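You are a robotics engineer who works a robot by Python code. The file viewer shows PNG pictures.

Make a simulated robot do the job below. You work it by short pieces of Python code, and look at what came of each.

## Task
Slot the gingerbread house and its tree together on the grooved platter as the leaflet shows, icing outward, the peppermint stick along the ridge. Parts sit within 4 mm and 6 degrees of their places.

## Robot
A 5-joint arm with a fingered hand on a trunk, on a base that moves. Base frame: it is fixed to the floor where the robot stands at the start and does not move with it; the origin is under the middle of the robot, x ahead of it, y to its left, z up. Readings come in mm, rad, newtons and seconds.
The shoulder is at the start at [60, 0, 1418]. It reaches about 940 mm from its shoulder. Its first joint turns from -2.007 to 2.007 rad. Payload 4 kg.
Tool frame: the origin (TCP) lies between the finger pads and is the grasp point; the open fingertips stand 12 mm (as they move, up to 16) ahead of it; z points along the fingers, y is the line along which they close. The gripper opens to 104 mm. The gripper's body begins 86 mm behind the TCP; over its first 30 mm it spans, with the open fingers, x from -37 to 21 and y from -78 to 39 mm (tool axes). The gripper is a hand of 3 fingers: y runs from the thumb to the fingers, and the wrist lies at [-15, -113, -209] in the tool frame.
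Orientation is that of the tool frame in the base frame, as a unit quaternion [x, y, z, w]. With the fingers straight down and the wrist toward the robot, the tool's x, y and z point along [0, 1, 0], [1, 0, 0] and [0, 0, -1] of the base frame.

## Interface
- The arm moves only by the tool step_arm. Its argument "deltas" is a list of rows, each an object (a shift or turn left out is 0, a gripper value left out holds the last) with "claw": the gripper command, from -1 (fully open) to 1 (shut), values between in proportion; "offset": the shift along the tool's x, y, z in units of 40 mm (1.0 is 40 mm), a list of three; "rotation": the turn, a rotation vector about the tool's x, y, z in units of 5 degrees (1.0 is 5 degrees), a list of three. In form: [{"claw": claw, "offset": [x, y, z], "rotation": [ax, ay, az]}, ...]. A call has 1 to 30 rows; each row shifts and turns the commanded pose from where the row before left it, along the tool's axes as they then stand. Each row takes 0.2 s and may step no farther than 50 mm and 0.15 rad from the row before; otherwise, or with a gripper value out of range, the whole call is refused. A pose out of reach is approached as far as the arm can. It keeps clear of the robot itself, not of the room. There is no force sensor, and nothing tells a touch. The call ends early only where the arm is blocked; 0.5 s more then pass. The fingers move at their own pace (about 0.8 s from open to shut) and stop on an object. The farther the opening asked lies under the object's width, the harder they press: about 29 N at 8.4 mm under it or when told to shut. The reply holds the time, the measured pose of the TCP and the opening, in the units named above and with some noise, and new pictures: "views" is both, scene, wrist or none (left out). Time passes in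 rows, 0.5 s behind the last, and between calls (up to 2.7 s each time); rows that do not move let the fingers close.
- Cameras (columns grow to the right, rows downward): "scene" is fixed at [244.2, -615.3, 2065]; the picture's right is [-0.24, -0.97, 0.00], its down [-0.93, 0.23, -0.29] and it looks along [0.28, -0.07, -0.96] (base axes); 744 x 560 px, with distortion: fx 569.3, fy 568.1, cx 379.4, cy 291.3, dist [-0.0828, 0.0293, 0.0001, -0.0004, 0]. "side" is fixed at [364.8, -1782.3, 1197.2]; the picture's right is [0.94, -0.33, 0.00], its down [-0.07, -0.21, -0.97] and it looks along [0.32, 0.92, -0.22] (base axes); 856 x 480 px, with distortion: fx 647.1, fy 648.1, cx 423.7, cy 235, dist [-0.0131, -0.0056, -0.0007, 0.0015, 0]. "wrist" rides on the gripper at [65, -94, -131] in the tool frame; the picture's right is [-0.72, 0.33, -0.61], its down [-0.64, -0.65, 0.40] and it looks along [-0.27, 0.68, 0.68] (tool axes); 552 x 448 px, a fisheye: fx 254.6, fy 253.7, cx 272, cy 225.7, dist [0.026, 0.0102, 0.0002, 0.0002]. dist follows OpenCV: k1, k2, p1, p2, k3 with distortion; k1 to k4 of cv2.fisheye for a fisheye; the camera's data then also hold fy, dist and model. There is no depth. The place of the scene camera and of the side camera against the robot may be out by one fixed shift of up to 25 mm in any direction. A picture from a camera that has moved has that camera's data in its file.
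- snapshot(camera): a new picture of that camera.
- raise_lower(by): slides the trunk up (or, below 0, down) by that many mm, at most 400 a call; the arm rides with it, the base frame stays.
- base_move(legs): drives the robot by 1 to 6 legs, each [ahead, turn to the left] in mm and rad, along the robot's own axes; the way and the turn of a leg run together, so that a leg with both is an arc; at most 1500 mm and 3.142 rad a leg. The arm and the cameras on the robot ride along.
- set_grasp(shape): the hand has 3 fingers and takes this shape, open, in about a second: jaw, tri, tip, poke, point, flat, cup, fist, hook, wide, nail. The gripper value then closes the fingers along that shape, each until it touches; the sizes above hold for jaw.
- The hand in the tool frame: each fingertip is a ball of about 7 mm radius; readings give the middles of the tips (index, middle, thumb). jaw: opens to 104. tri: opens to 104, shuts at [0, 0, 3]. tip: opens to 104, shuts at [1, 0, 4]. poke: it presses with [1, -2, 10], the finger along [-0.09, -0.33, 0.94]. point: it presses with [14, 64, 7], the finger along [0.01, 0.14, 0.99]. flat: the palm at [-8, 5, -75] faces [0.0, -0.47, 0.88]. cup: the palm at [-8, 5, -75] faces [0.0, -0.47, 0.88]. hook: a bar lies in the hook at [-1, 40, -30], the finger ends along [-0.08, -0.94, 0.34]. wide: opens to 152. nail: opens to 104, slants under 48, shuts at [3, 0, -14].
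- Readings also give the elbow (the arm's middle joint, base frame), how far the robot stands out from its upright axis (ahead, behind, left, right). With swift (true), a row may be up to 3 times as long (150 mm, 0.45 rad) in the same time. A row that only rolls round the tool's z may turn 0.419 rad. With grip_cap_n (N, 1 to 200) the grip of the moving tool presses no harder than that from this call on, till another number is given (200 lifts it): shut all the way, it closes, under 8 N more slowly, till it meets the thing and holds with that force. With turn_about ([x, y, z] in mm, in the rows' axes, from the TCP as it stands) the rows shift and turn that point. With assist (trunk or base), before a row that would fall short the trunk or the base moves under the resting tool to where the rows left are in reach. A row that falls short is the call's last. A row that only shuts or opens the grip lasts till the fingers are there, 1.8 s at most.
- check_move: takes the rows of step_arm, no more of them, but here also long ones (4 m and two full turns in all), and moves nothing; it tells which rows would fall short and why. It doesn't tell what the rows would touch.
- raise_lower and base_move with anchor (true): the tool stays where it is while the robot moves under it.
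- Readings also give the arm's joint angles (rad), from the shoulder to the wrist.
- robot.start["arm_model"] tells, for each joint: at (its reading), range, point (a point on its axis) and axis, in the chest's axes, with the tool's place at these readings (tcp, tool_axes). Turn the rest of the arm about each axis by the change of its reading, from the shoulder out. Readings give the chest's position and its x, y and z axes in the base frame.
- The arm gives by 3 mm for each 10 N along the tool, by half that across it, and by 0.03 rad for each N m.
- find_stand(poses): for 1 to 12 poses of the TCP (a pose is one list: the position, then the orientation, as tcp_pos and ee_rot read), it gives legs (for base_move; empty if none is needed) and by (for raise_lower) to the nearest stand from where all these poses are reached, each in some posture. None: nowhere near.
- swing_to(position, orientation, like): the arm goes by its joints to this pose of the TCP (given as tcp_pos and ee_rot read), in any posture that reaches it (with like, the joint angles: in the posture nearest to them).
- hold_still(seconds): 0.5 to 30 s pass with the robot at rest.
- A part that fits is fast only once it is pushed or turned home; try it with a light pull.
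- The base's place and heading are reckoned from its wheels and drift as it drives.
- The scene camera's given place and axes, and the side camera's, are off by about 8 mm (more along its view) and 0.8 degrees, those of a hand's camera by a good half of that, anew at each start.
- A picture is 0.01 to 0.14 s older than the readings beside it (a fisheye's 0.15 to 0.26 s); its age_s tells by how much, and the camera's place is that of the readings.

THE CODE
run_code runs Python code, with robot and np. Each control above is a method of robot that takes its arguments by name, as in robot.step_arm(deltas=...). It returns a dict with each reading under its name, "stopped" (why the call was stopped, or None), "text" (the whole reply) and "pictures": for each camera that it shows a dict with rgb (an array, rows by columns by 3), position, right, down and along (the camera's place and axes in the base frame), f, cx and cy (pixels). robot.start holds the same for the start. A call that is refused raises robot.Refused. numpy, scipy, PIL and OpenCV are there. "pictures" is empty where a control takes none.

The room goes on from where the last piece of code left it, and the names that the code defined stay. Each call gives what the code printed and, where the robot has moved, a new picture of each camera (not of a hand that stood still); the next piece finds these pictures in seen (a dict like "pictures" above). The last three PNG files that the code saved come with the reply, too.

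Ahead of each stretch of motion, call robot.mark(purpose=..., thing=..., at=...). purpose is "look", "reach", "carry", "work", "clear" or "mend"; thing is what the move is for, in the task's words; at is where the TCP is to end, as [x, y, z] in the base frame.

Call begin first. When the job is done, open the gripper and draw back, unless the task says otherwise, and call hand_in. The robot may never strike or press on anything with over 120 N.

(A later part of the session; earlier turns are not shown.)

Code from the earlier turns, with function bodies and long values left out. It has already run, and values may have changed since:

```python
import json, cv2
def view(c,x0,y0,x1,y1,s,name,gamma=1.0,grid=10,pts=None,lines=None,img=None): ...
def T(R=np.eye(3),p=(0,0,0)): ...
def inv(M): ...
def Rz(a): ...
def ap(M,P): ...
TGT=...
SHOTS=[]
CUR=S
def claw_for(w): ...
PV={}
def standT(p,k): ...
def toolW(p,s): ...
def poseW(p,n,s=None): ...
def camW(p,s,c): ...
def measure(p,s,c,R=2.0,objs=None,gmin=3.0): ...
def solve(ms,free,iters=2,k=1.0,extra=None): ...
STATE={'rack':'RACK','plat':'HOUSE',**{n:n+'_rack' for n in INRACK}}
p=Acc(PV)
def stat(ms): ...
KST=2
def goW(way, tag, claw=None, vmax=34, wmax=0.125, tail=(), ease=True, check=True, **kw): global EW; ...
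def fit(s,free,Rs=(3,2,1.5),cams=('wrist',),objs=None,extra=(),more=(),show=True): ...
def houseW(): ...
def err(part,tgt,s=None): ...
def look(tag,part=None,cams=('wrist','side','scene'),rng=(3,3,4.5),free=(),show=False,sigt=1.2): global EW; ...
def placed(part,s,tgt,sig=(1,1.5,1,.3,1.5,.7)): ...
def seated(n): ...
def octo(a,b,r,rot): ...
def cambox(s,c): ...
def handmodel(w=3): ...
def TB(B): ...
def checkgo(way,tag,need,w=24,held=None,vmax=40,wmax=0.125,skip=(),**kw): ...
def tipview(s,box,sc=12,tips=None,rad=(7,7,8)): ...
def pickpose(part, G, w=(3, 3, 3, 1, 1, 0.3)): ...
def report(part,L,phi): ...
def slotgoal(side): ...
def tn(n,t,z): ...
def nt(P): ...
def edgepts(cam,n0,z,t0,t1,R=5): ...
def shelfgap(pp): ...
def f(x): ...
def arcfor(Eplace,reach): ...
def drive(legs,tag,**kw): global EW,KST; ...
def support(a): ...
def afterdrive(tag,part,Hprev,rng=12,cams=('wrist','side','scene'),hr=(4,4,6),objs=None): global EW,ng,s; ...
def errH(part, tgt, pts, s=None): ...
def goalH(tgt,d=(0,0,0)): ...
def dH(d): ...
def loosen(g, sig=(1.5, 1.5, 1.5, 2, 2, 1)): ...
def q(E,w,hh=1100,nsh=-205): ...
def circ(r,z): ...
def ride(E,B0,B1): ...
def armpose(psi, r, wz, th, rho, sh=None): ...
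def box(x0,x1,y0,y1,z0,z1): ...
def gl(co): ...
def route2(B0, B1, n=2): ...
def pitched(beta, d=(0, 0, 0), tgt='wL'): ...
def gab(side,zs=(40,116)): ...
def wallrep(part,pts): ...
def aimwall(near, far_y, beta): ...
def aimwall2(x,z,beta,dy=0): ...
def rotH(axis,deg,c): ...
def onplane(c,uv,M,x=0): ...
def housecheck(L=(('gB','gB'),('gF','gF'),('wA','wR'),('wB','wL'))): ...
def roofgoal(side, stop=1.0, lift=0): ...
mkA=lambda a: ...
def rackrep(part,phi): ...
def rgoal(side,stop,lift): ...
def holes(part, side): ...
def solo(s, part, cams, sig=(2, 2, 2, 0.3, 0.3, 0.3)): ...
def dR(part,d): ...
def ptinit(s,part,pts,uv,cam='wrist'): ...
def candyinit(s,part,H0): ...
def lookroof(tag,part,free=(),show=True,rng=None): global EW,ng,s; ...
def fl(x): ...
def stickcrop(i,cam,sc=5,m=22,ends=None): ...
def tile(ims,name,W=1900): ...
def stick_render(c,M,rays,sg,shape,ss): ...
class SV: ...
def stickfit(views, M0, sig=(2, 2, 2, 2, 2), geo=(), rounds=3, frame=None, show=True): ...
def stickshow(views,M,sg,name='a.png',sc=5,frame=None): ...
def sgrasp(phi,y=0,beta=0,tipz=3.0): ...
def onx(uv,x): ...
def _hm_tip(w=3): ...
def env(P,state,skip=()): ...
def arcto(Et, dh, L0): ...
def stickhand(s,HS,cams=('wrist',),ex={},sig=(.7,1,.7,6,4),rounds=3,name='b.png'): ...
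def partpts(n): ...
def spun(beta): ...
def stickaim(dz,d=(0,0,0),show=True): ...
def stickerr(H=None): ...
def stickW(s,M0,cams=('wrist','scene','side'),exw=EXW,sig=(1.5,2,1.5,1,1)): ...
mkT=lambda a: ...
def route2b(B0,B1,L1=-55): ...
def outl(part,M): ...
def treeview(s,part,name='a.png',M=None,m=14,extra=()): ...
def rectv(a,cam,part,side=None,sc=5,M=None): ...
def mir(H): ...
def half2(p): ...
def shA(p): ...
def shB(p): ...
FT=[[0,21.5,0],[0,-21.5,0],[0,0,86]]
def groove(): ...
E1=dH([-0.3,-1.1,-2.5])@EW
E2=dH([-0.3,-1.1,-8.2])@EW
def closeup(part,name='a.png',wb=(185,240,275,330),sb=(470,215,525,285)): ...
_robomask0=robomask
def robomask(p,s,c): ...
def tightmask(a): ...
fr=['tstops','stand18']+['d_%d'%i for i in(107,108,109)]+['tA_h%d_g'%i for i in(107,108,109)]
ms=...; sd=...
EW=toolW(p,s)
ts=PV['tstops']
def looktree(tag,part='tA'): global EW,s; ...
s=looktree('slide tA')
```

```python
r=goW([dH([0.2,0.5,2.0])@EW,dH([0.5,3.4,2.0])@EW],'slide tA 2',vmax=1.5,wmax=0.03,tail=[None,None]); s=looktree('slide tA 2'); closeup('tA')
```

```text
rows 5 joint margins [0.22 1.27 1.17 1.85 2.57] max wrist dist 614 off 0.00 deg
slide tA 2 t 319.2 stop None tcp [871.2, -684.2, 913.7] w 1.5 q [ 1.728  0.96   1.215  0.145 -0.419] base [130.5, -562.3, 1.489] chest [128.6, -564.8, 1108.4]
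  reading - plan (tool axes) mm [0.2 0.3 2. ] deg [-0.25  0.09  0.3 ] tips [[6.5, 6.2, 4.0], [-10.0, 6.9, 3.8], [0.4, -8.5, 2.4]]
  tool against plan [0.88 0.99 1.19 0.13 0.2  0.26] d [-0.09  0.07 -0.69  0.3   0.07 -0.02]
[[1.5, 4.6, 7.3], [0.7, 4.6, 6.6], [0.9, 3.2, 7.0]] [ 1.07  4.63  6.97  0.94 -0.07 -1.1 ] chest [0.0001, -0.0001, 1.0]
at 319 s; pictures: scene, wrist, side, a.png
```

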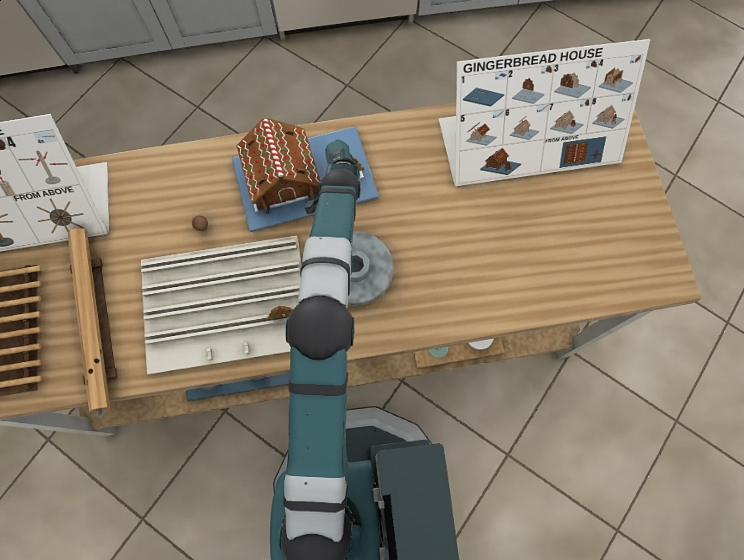

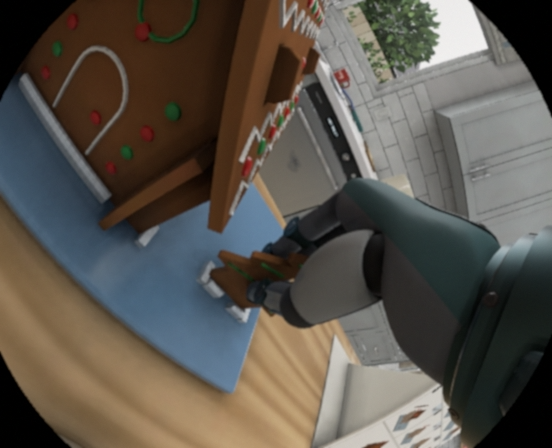

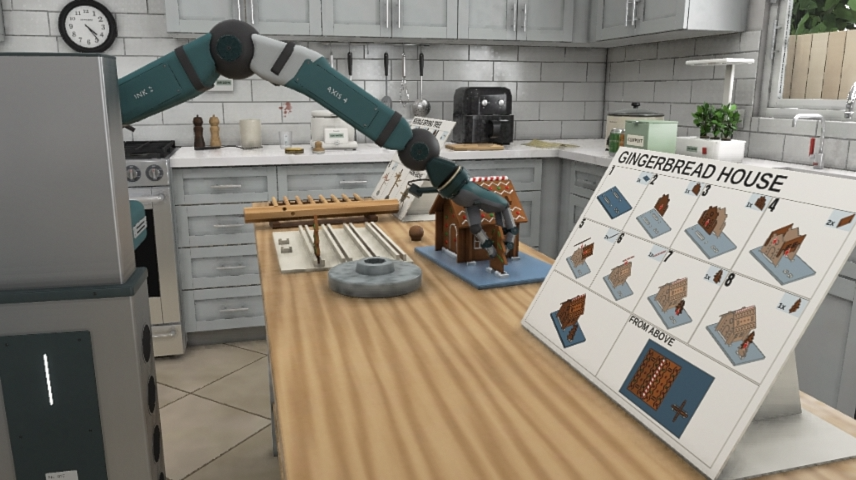

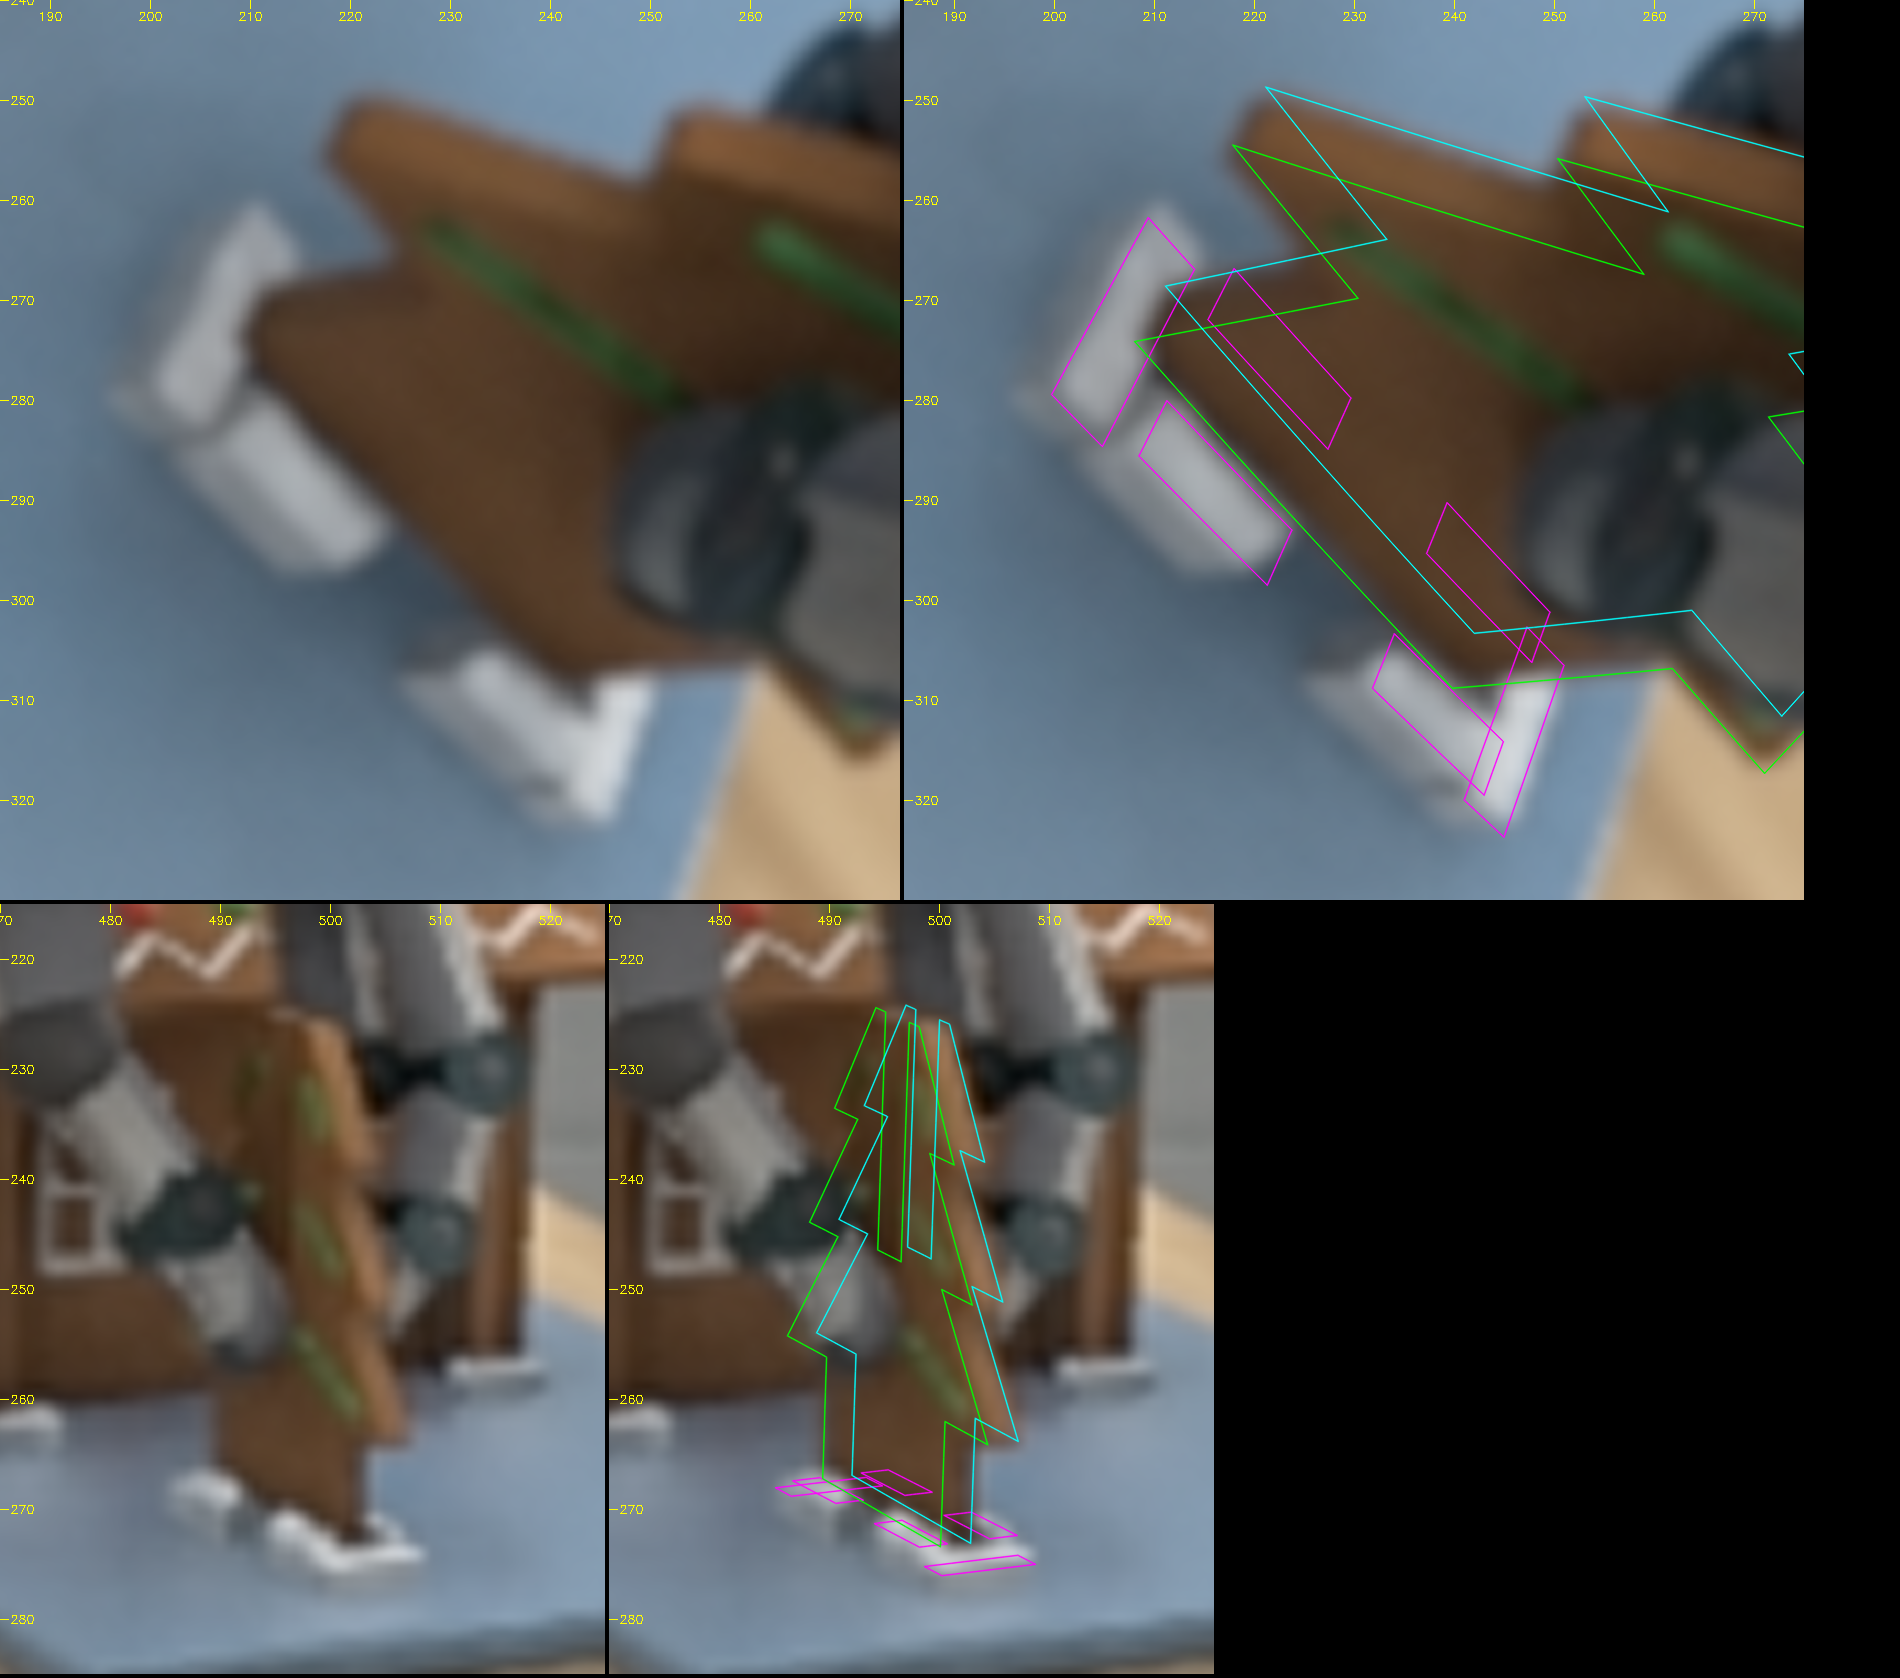

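```python
r=goW([dH([-0.8,-3.8,0.3])@EW],'centre tA',vmax=1.5,wmax=0.03,tail=[None,None]); s=looktree('centre tA'); closeup('tA')
```

```text
rows 4 joint margins [0.22 1.28 1.17 1.85 2.58] max wrist dist 615 off 0.00 deg
centre tA t 320.5 stop None tcp [870.3, -688.4, 914.6] w 1.5 q [ 1.733  0.958  1.216  0.141 -0.422] base [130.5, -562.3, 1.489] chest [128.6, -564.8, 1108.4]
  reading - plan (tool axes) mm [-1.2 -1.1  0.4] deg [-0.63 -0.26  0.18] tips [[6.5, 6.2, 4.0], [-10.0, 6.9, 3.8], [0.4, -8.5, 2.4]]
  tool against plan [-0.83 -0.56 -0.73 -0.2  -0.14  0.17] d [-0.02  0.07 -0.62  0.37  0.09 -0.01]
[[0.9, 0.9, 8.3], [0.3, 0.9, 7.5], [-0.4, -0.7, 7.9]] [ 0.61  0.87  7.94  1.07 -0.7  -0.9 ] chest [0.0001, -0.0001, 1.0]
at 321 s; pictures: scene, wrist, side, a.png
```

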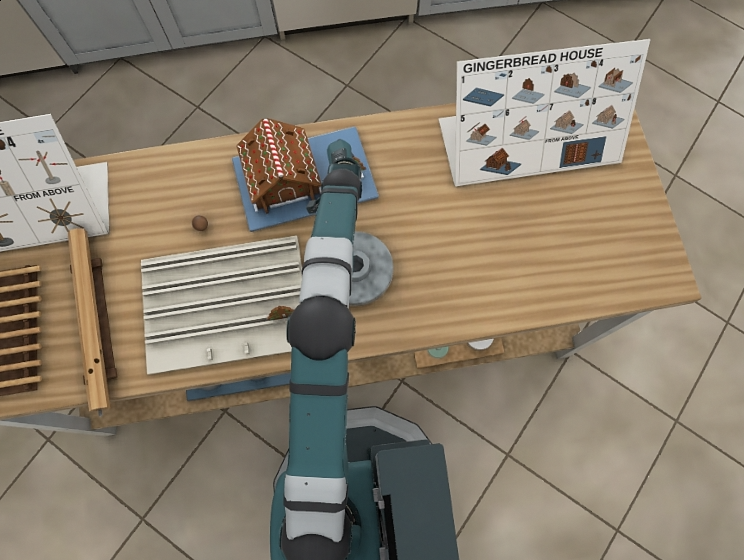

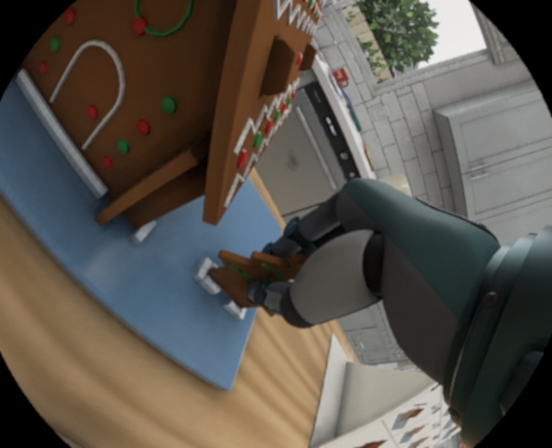

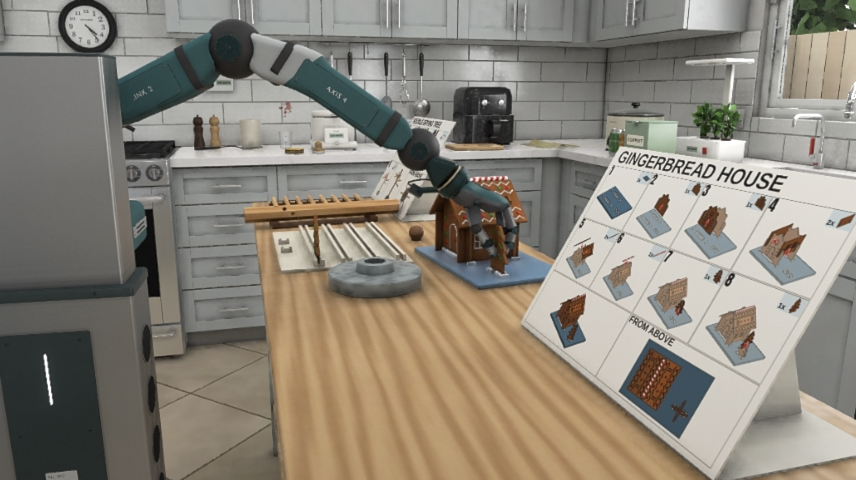

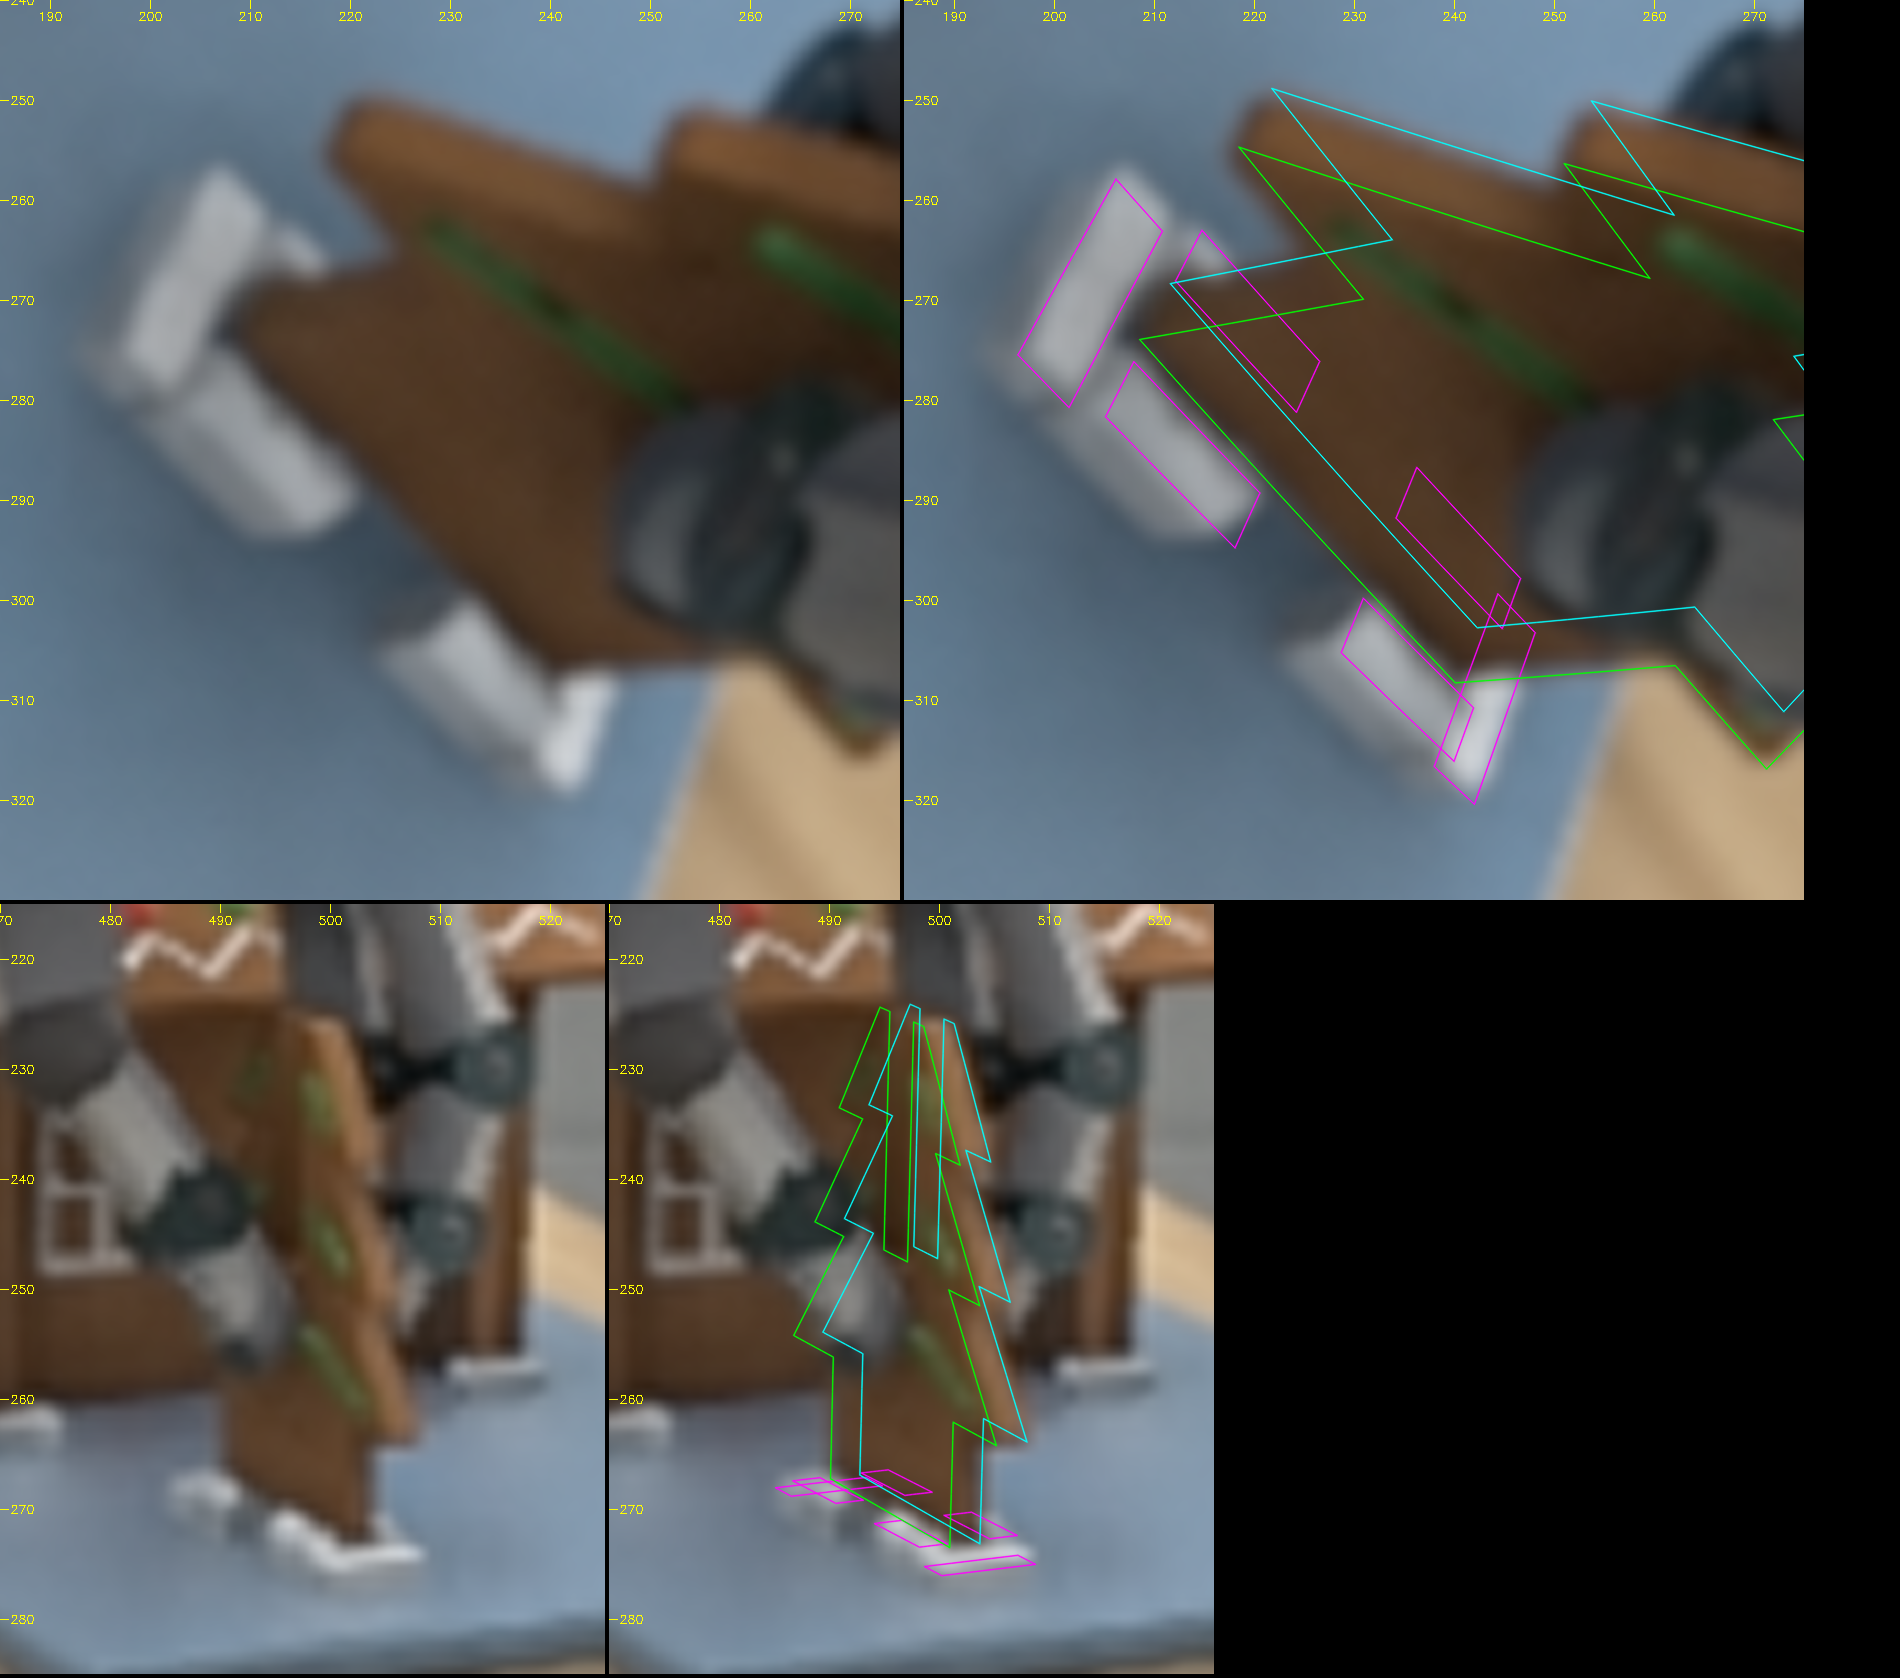

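```python
robot.mark(purpose='carry',thing='tree half with the top slot',at=[float(a) for a in ap(inv(standT(p,KST)),(dH([0,0,-8])@EW)[:3,3])])
r=goW([dH([-0.2,0,-6.5])@EW],'seat tA',vmax=2.2,wmax=0.03,tail=[None,None]); s=looktree('seat tA'); closeup('tA')
```

```text
rows 4 joint margins [0.22 1.27 1.17 1.86 2.58] max wrist dist 613 off 0.00 deg
seat tA t 321.8 stop None tcp [870.4, -687.9, 908.1] w 1.5 q [ 1.733  0.969  1.215  0.133 -0.422] base [130.5, -562.3, 1.489] chest [128.6, -564.8, 1108.4]
  reading - plan (tool axes) mm [ 0.1 -0.2  1. ] deg [-0.33 -0.09  0.03] tips [[5.7, 5.2, 4.0], [-10.0, 6.9, 3.8], [2.3, -8.4, 3.1]]
  tool against plan [ 0.37  0.68 -0.2   0.14 -0.06  0.02] d [-0.11  0.09 -0.87  0.42  0.01 -0.03]
[[1.4, -0.2, 1.8], [-0.4, -0.1, 1.2], [-0.5, -1.3, 1.5]] [ 0.45 -0.15  1.51  0.77 -0.6  -2.4 ] chest [0.0001, 0.0, 1.0]
at 322 s; pictures: scene, wrist, side, a.png
```

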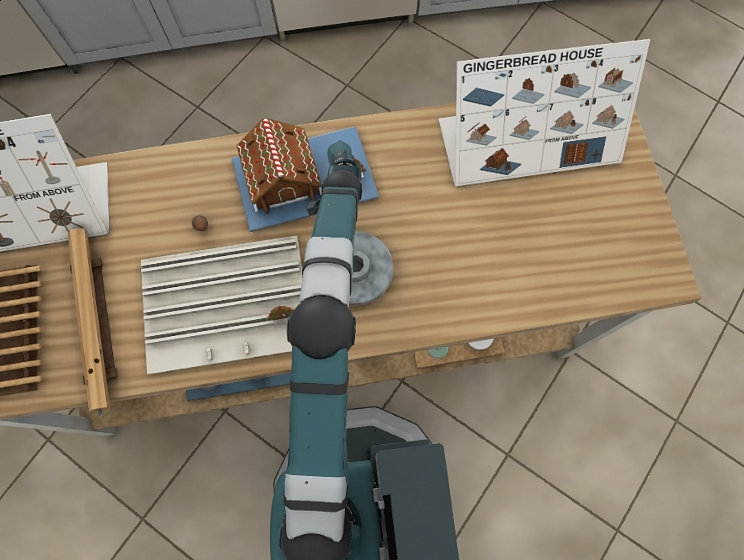

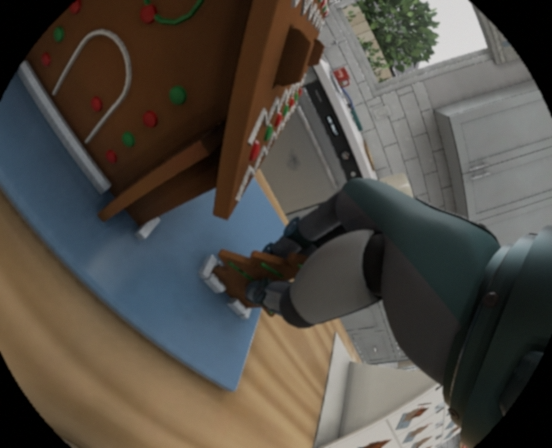

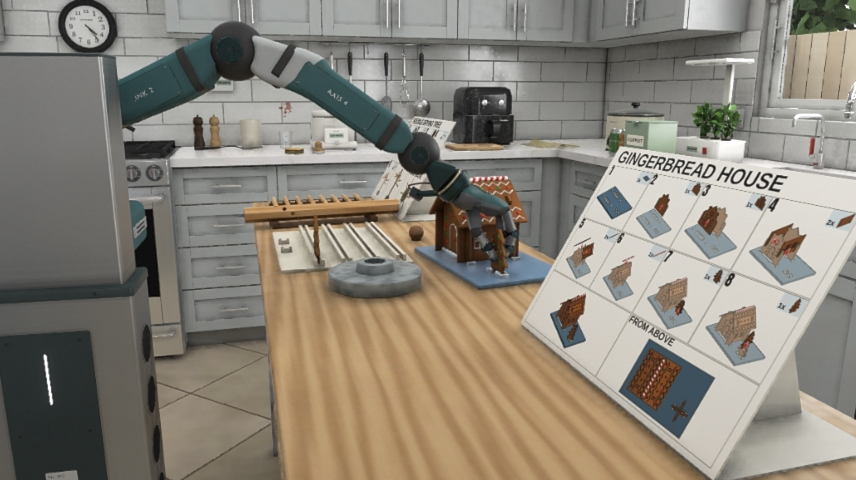

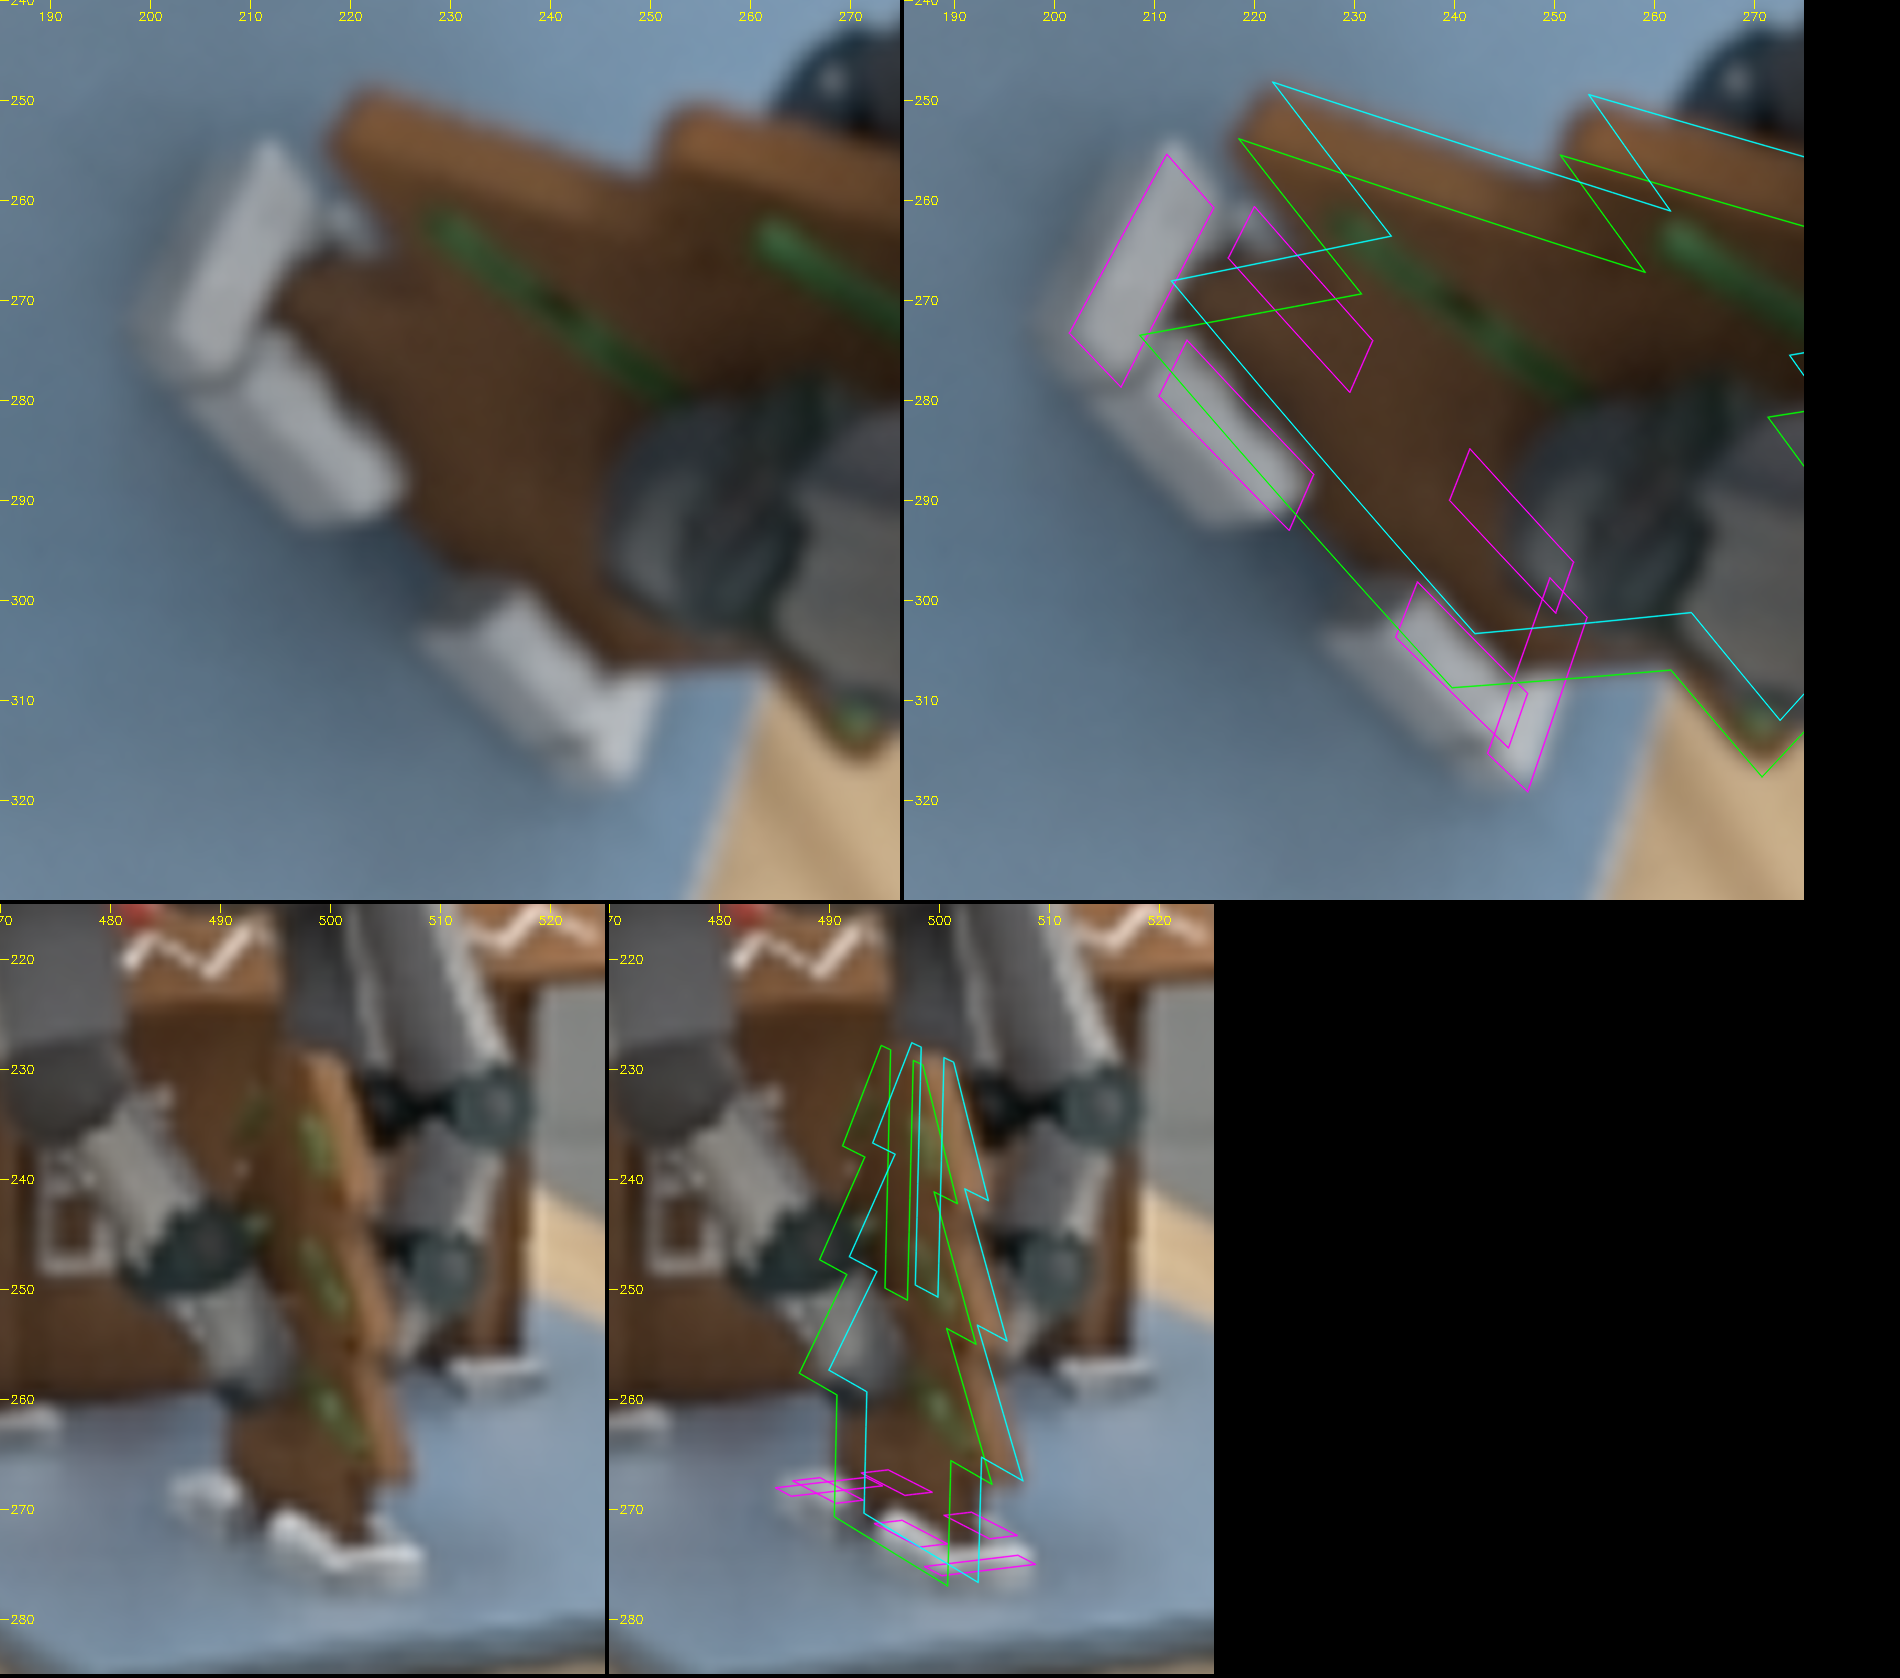

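```python
r=goW([dH([-0.2,0,-1.6])@EW],'down tA',vmax=1.5,wmax=0.03,tail=[None])
robot.mark(purpose='clear',thing='tree half with the top slot',at=[float(a) for a in ap(inv(standT(p,KST)),(EW@T(p=[0,0,-90]))[:3,3])])
nTA=placed('tA',s,'tA',sig=(1,1.5,1,.5,2,2)); seated(nTA)
r=goW([],'open tA',tail=[claw_for(4),claw_for(8),claw_for(14),claw_for(26),None,None])
s=look('open tA',free=['stand%d'%KST]); tightmask(s); s['mask_wrist']=np.maximum(s['mask_wrist'],0); fit(s,[nTA,'stand%d'%KST],cams=('wrist','side','scene')); EW=toolW(p,s)
print(errH('tA','tA',FT).round(1).tolist(),err('tA','tA').round(2)); closeup('tA')
```

```text
rows 3 joint margins [0.22 1.29 1.17 1.86 2.58] max wrist dist 614 off 0.00 deg
down tA t 322.7 stop None tcp [870.0, -687.7, 907.6] w 1.5 q [ 1.733  0.969  1.216  0.129 -0.422] base [130.5, -562.2, 1.489] chest [128.4, -564.7, 1108.4]
  reading - plan (tool axes) mm [-0.4 -0.9  0.1] deg [-0.33 -0.24  0.04] tips [[5.7, 5.2, 4.0], [-10.0, 6.9, 3.8], [2.3, -8.4, 3.1]]
open tA t 324.7 stop None tcp [869.9, -687.3, 907.2] w 26.4 q [ 1.733  0.97   1.216  0.129 -0.422] base [130.5, -562.3, 1.489] chest [128.6, -564.8, 1108.4]
  reading - plan (tool axes) mm [ 0.1 -1.   0.3] deg [-0.33 -0.24  0.04] tips [[5.9, 20.6, 3.7], [-11.0, 20.0, 4.3], [0.1, -20.4, 2.6]]
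  tool against plan [ 0.4  -1.09 -0.65  0.03 -0.14  0.08] d [-0.1   0.12 -0.85  0.35  0.08  0.01]
open tA/wr n801 0.26 | open tA/si n766 0.16 | open tA/sc n942 0.15
   d_114 [-0.11  0.12 -0.88  0.36  0.07 -0.  ] +- [0.58 0.59 0.47 0.05 0.05 0.1 ]
   tA_p113 [ 0.7   0.8   0.    0.    0.43 -0.66] +- [0.34 0.39 0.   0.   0.36 0.63]
   stand18 [18.75  5.71  0.61 -0.01 -0.01 -2.48] +- [0.82 1.58 0.42 0.04 0.03 0.11]
[[1.0, 0.8, -0.0], [0.5, 0.8, 0.0], [1.3, 0.8, -0.0]] [ 0.7   0.8  -0.    0.    0.43 -0.66]
at 325 s; pictures: scene, wrist, side, a.png
```

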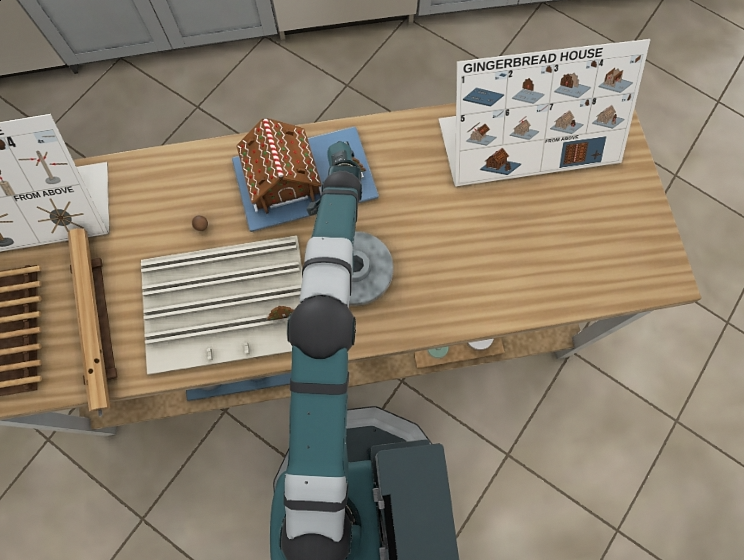

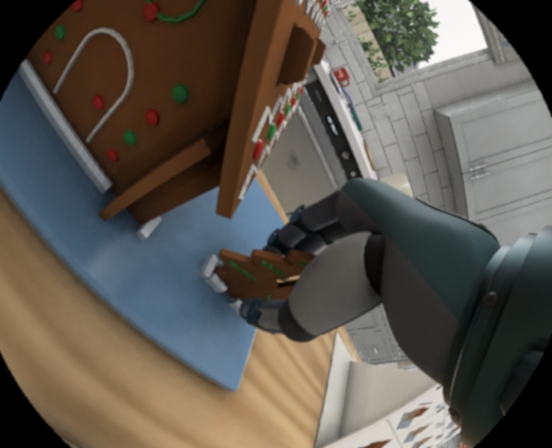

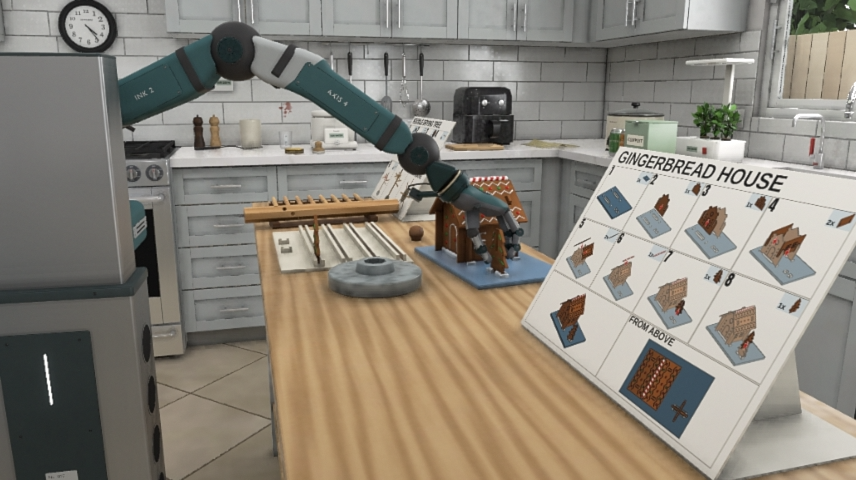

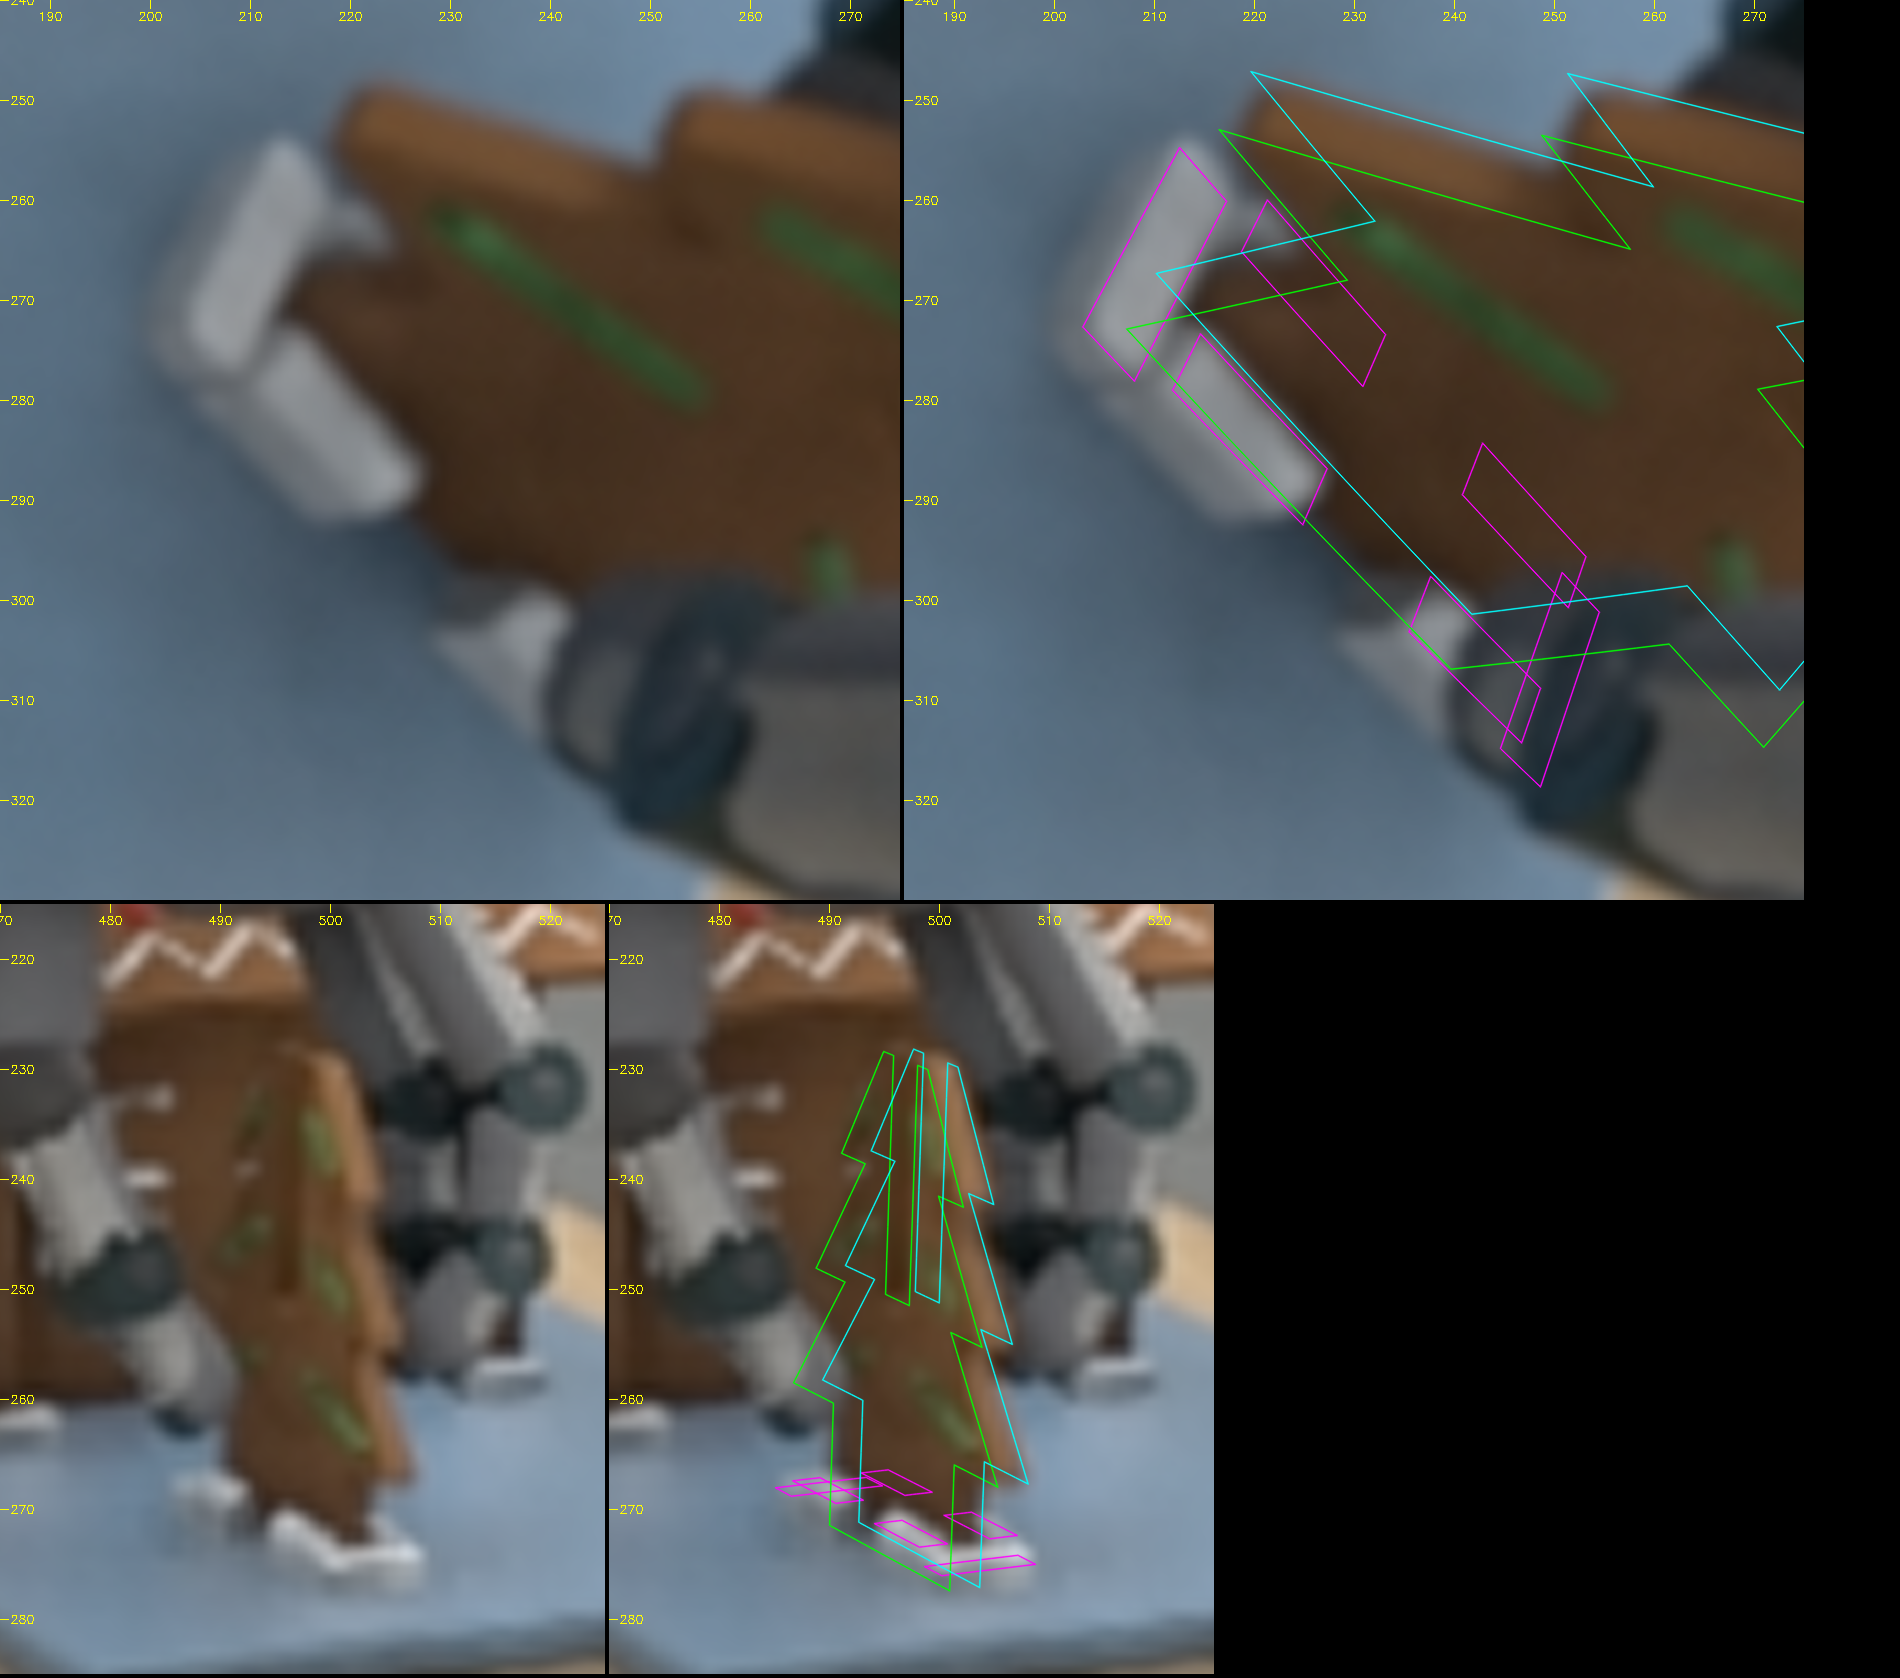

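```python
from matplotlib.path import Path as _P
```

```text
Traceback (most recent call last):
  File "code205", line 1, in <module>
    from matplotlib.path import Path as _P
ModuleNotFoundError: No module named 'matplotlib'
at 325 s; pictures: none, as the robot has not moved
```

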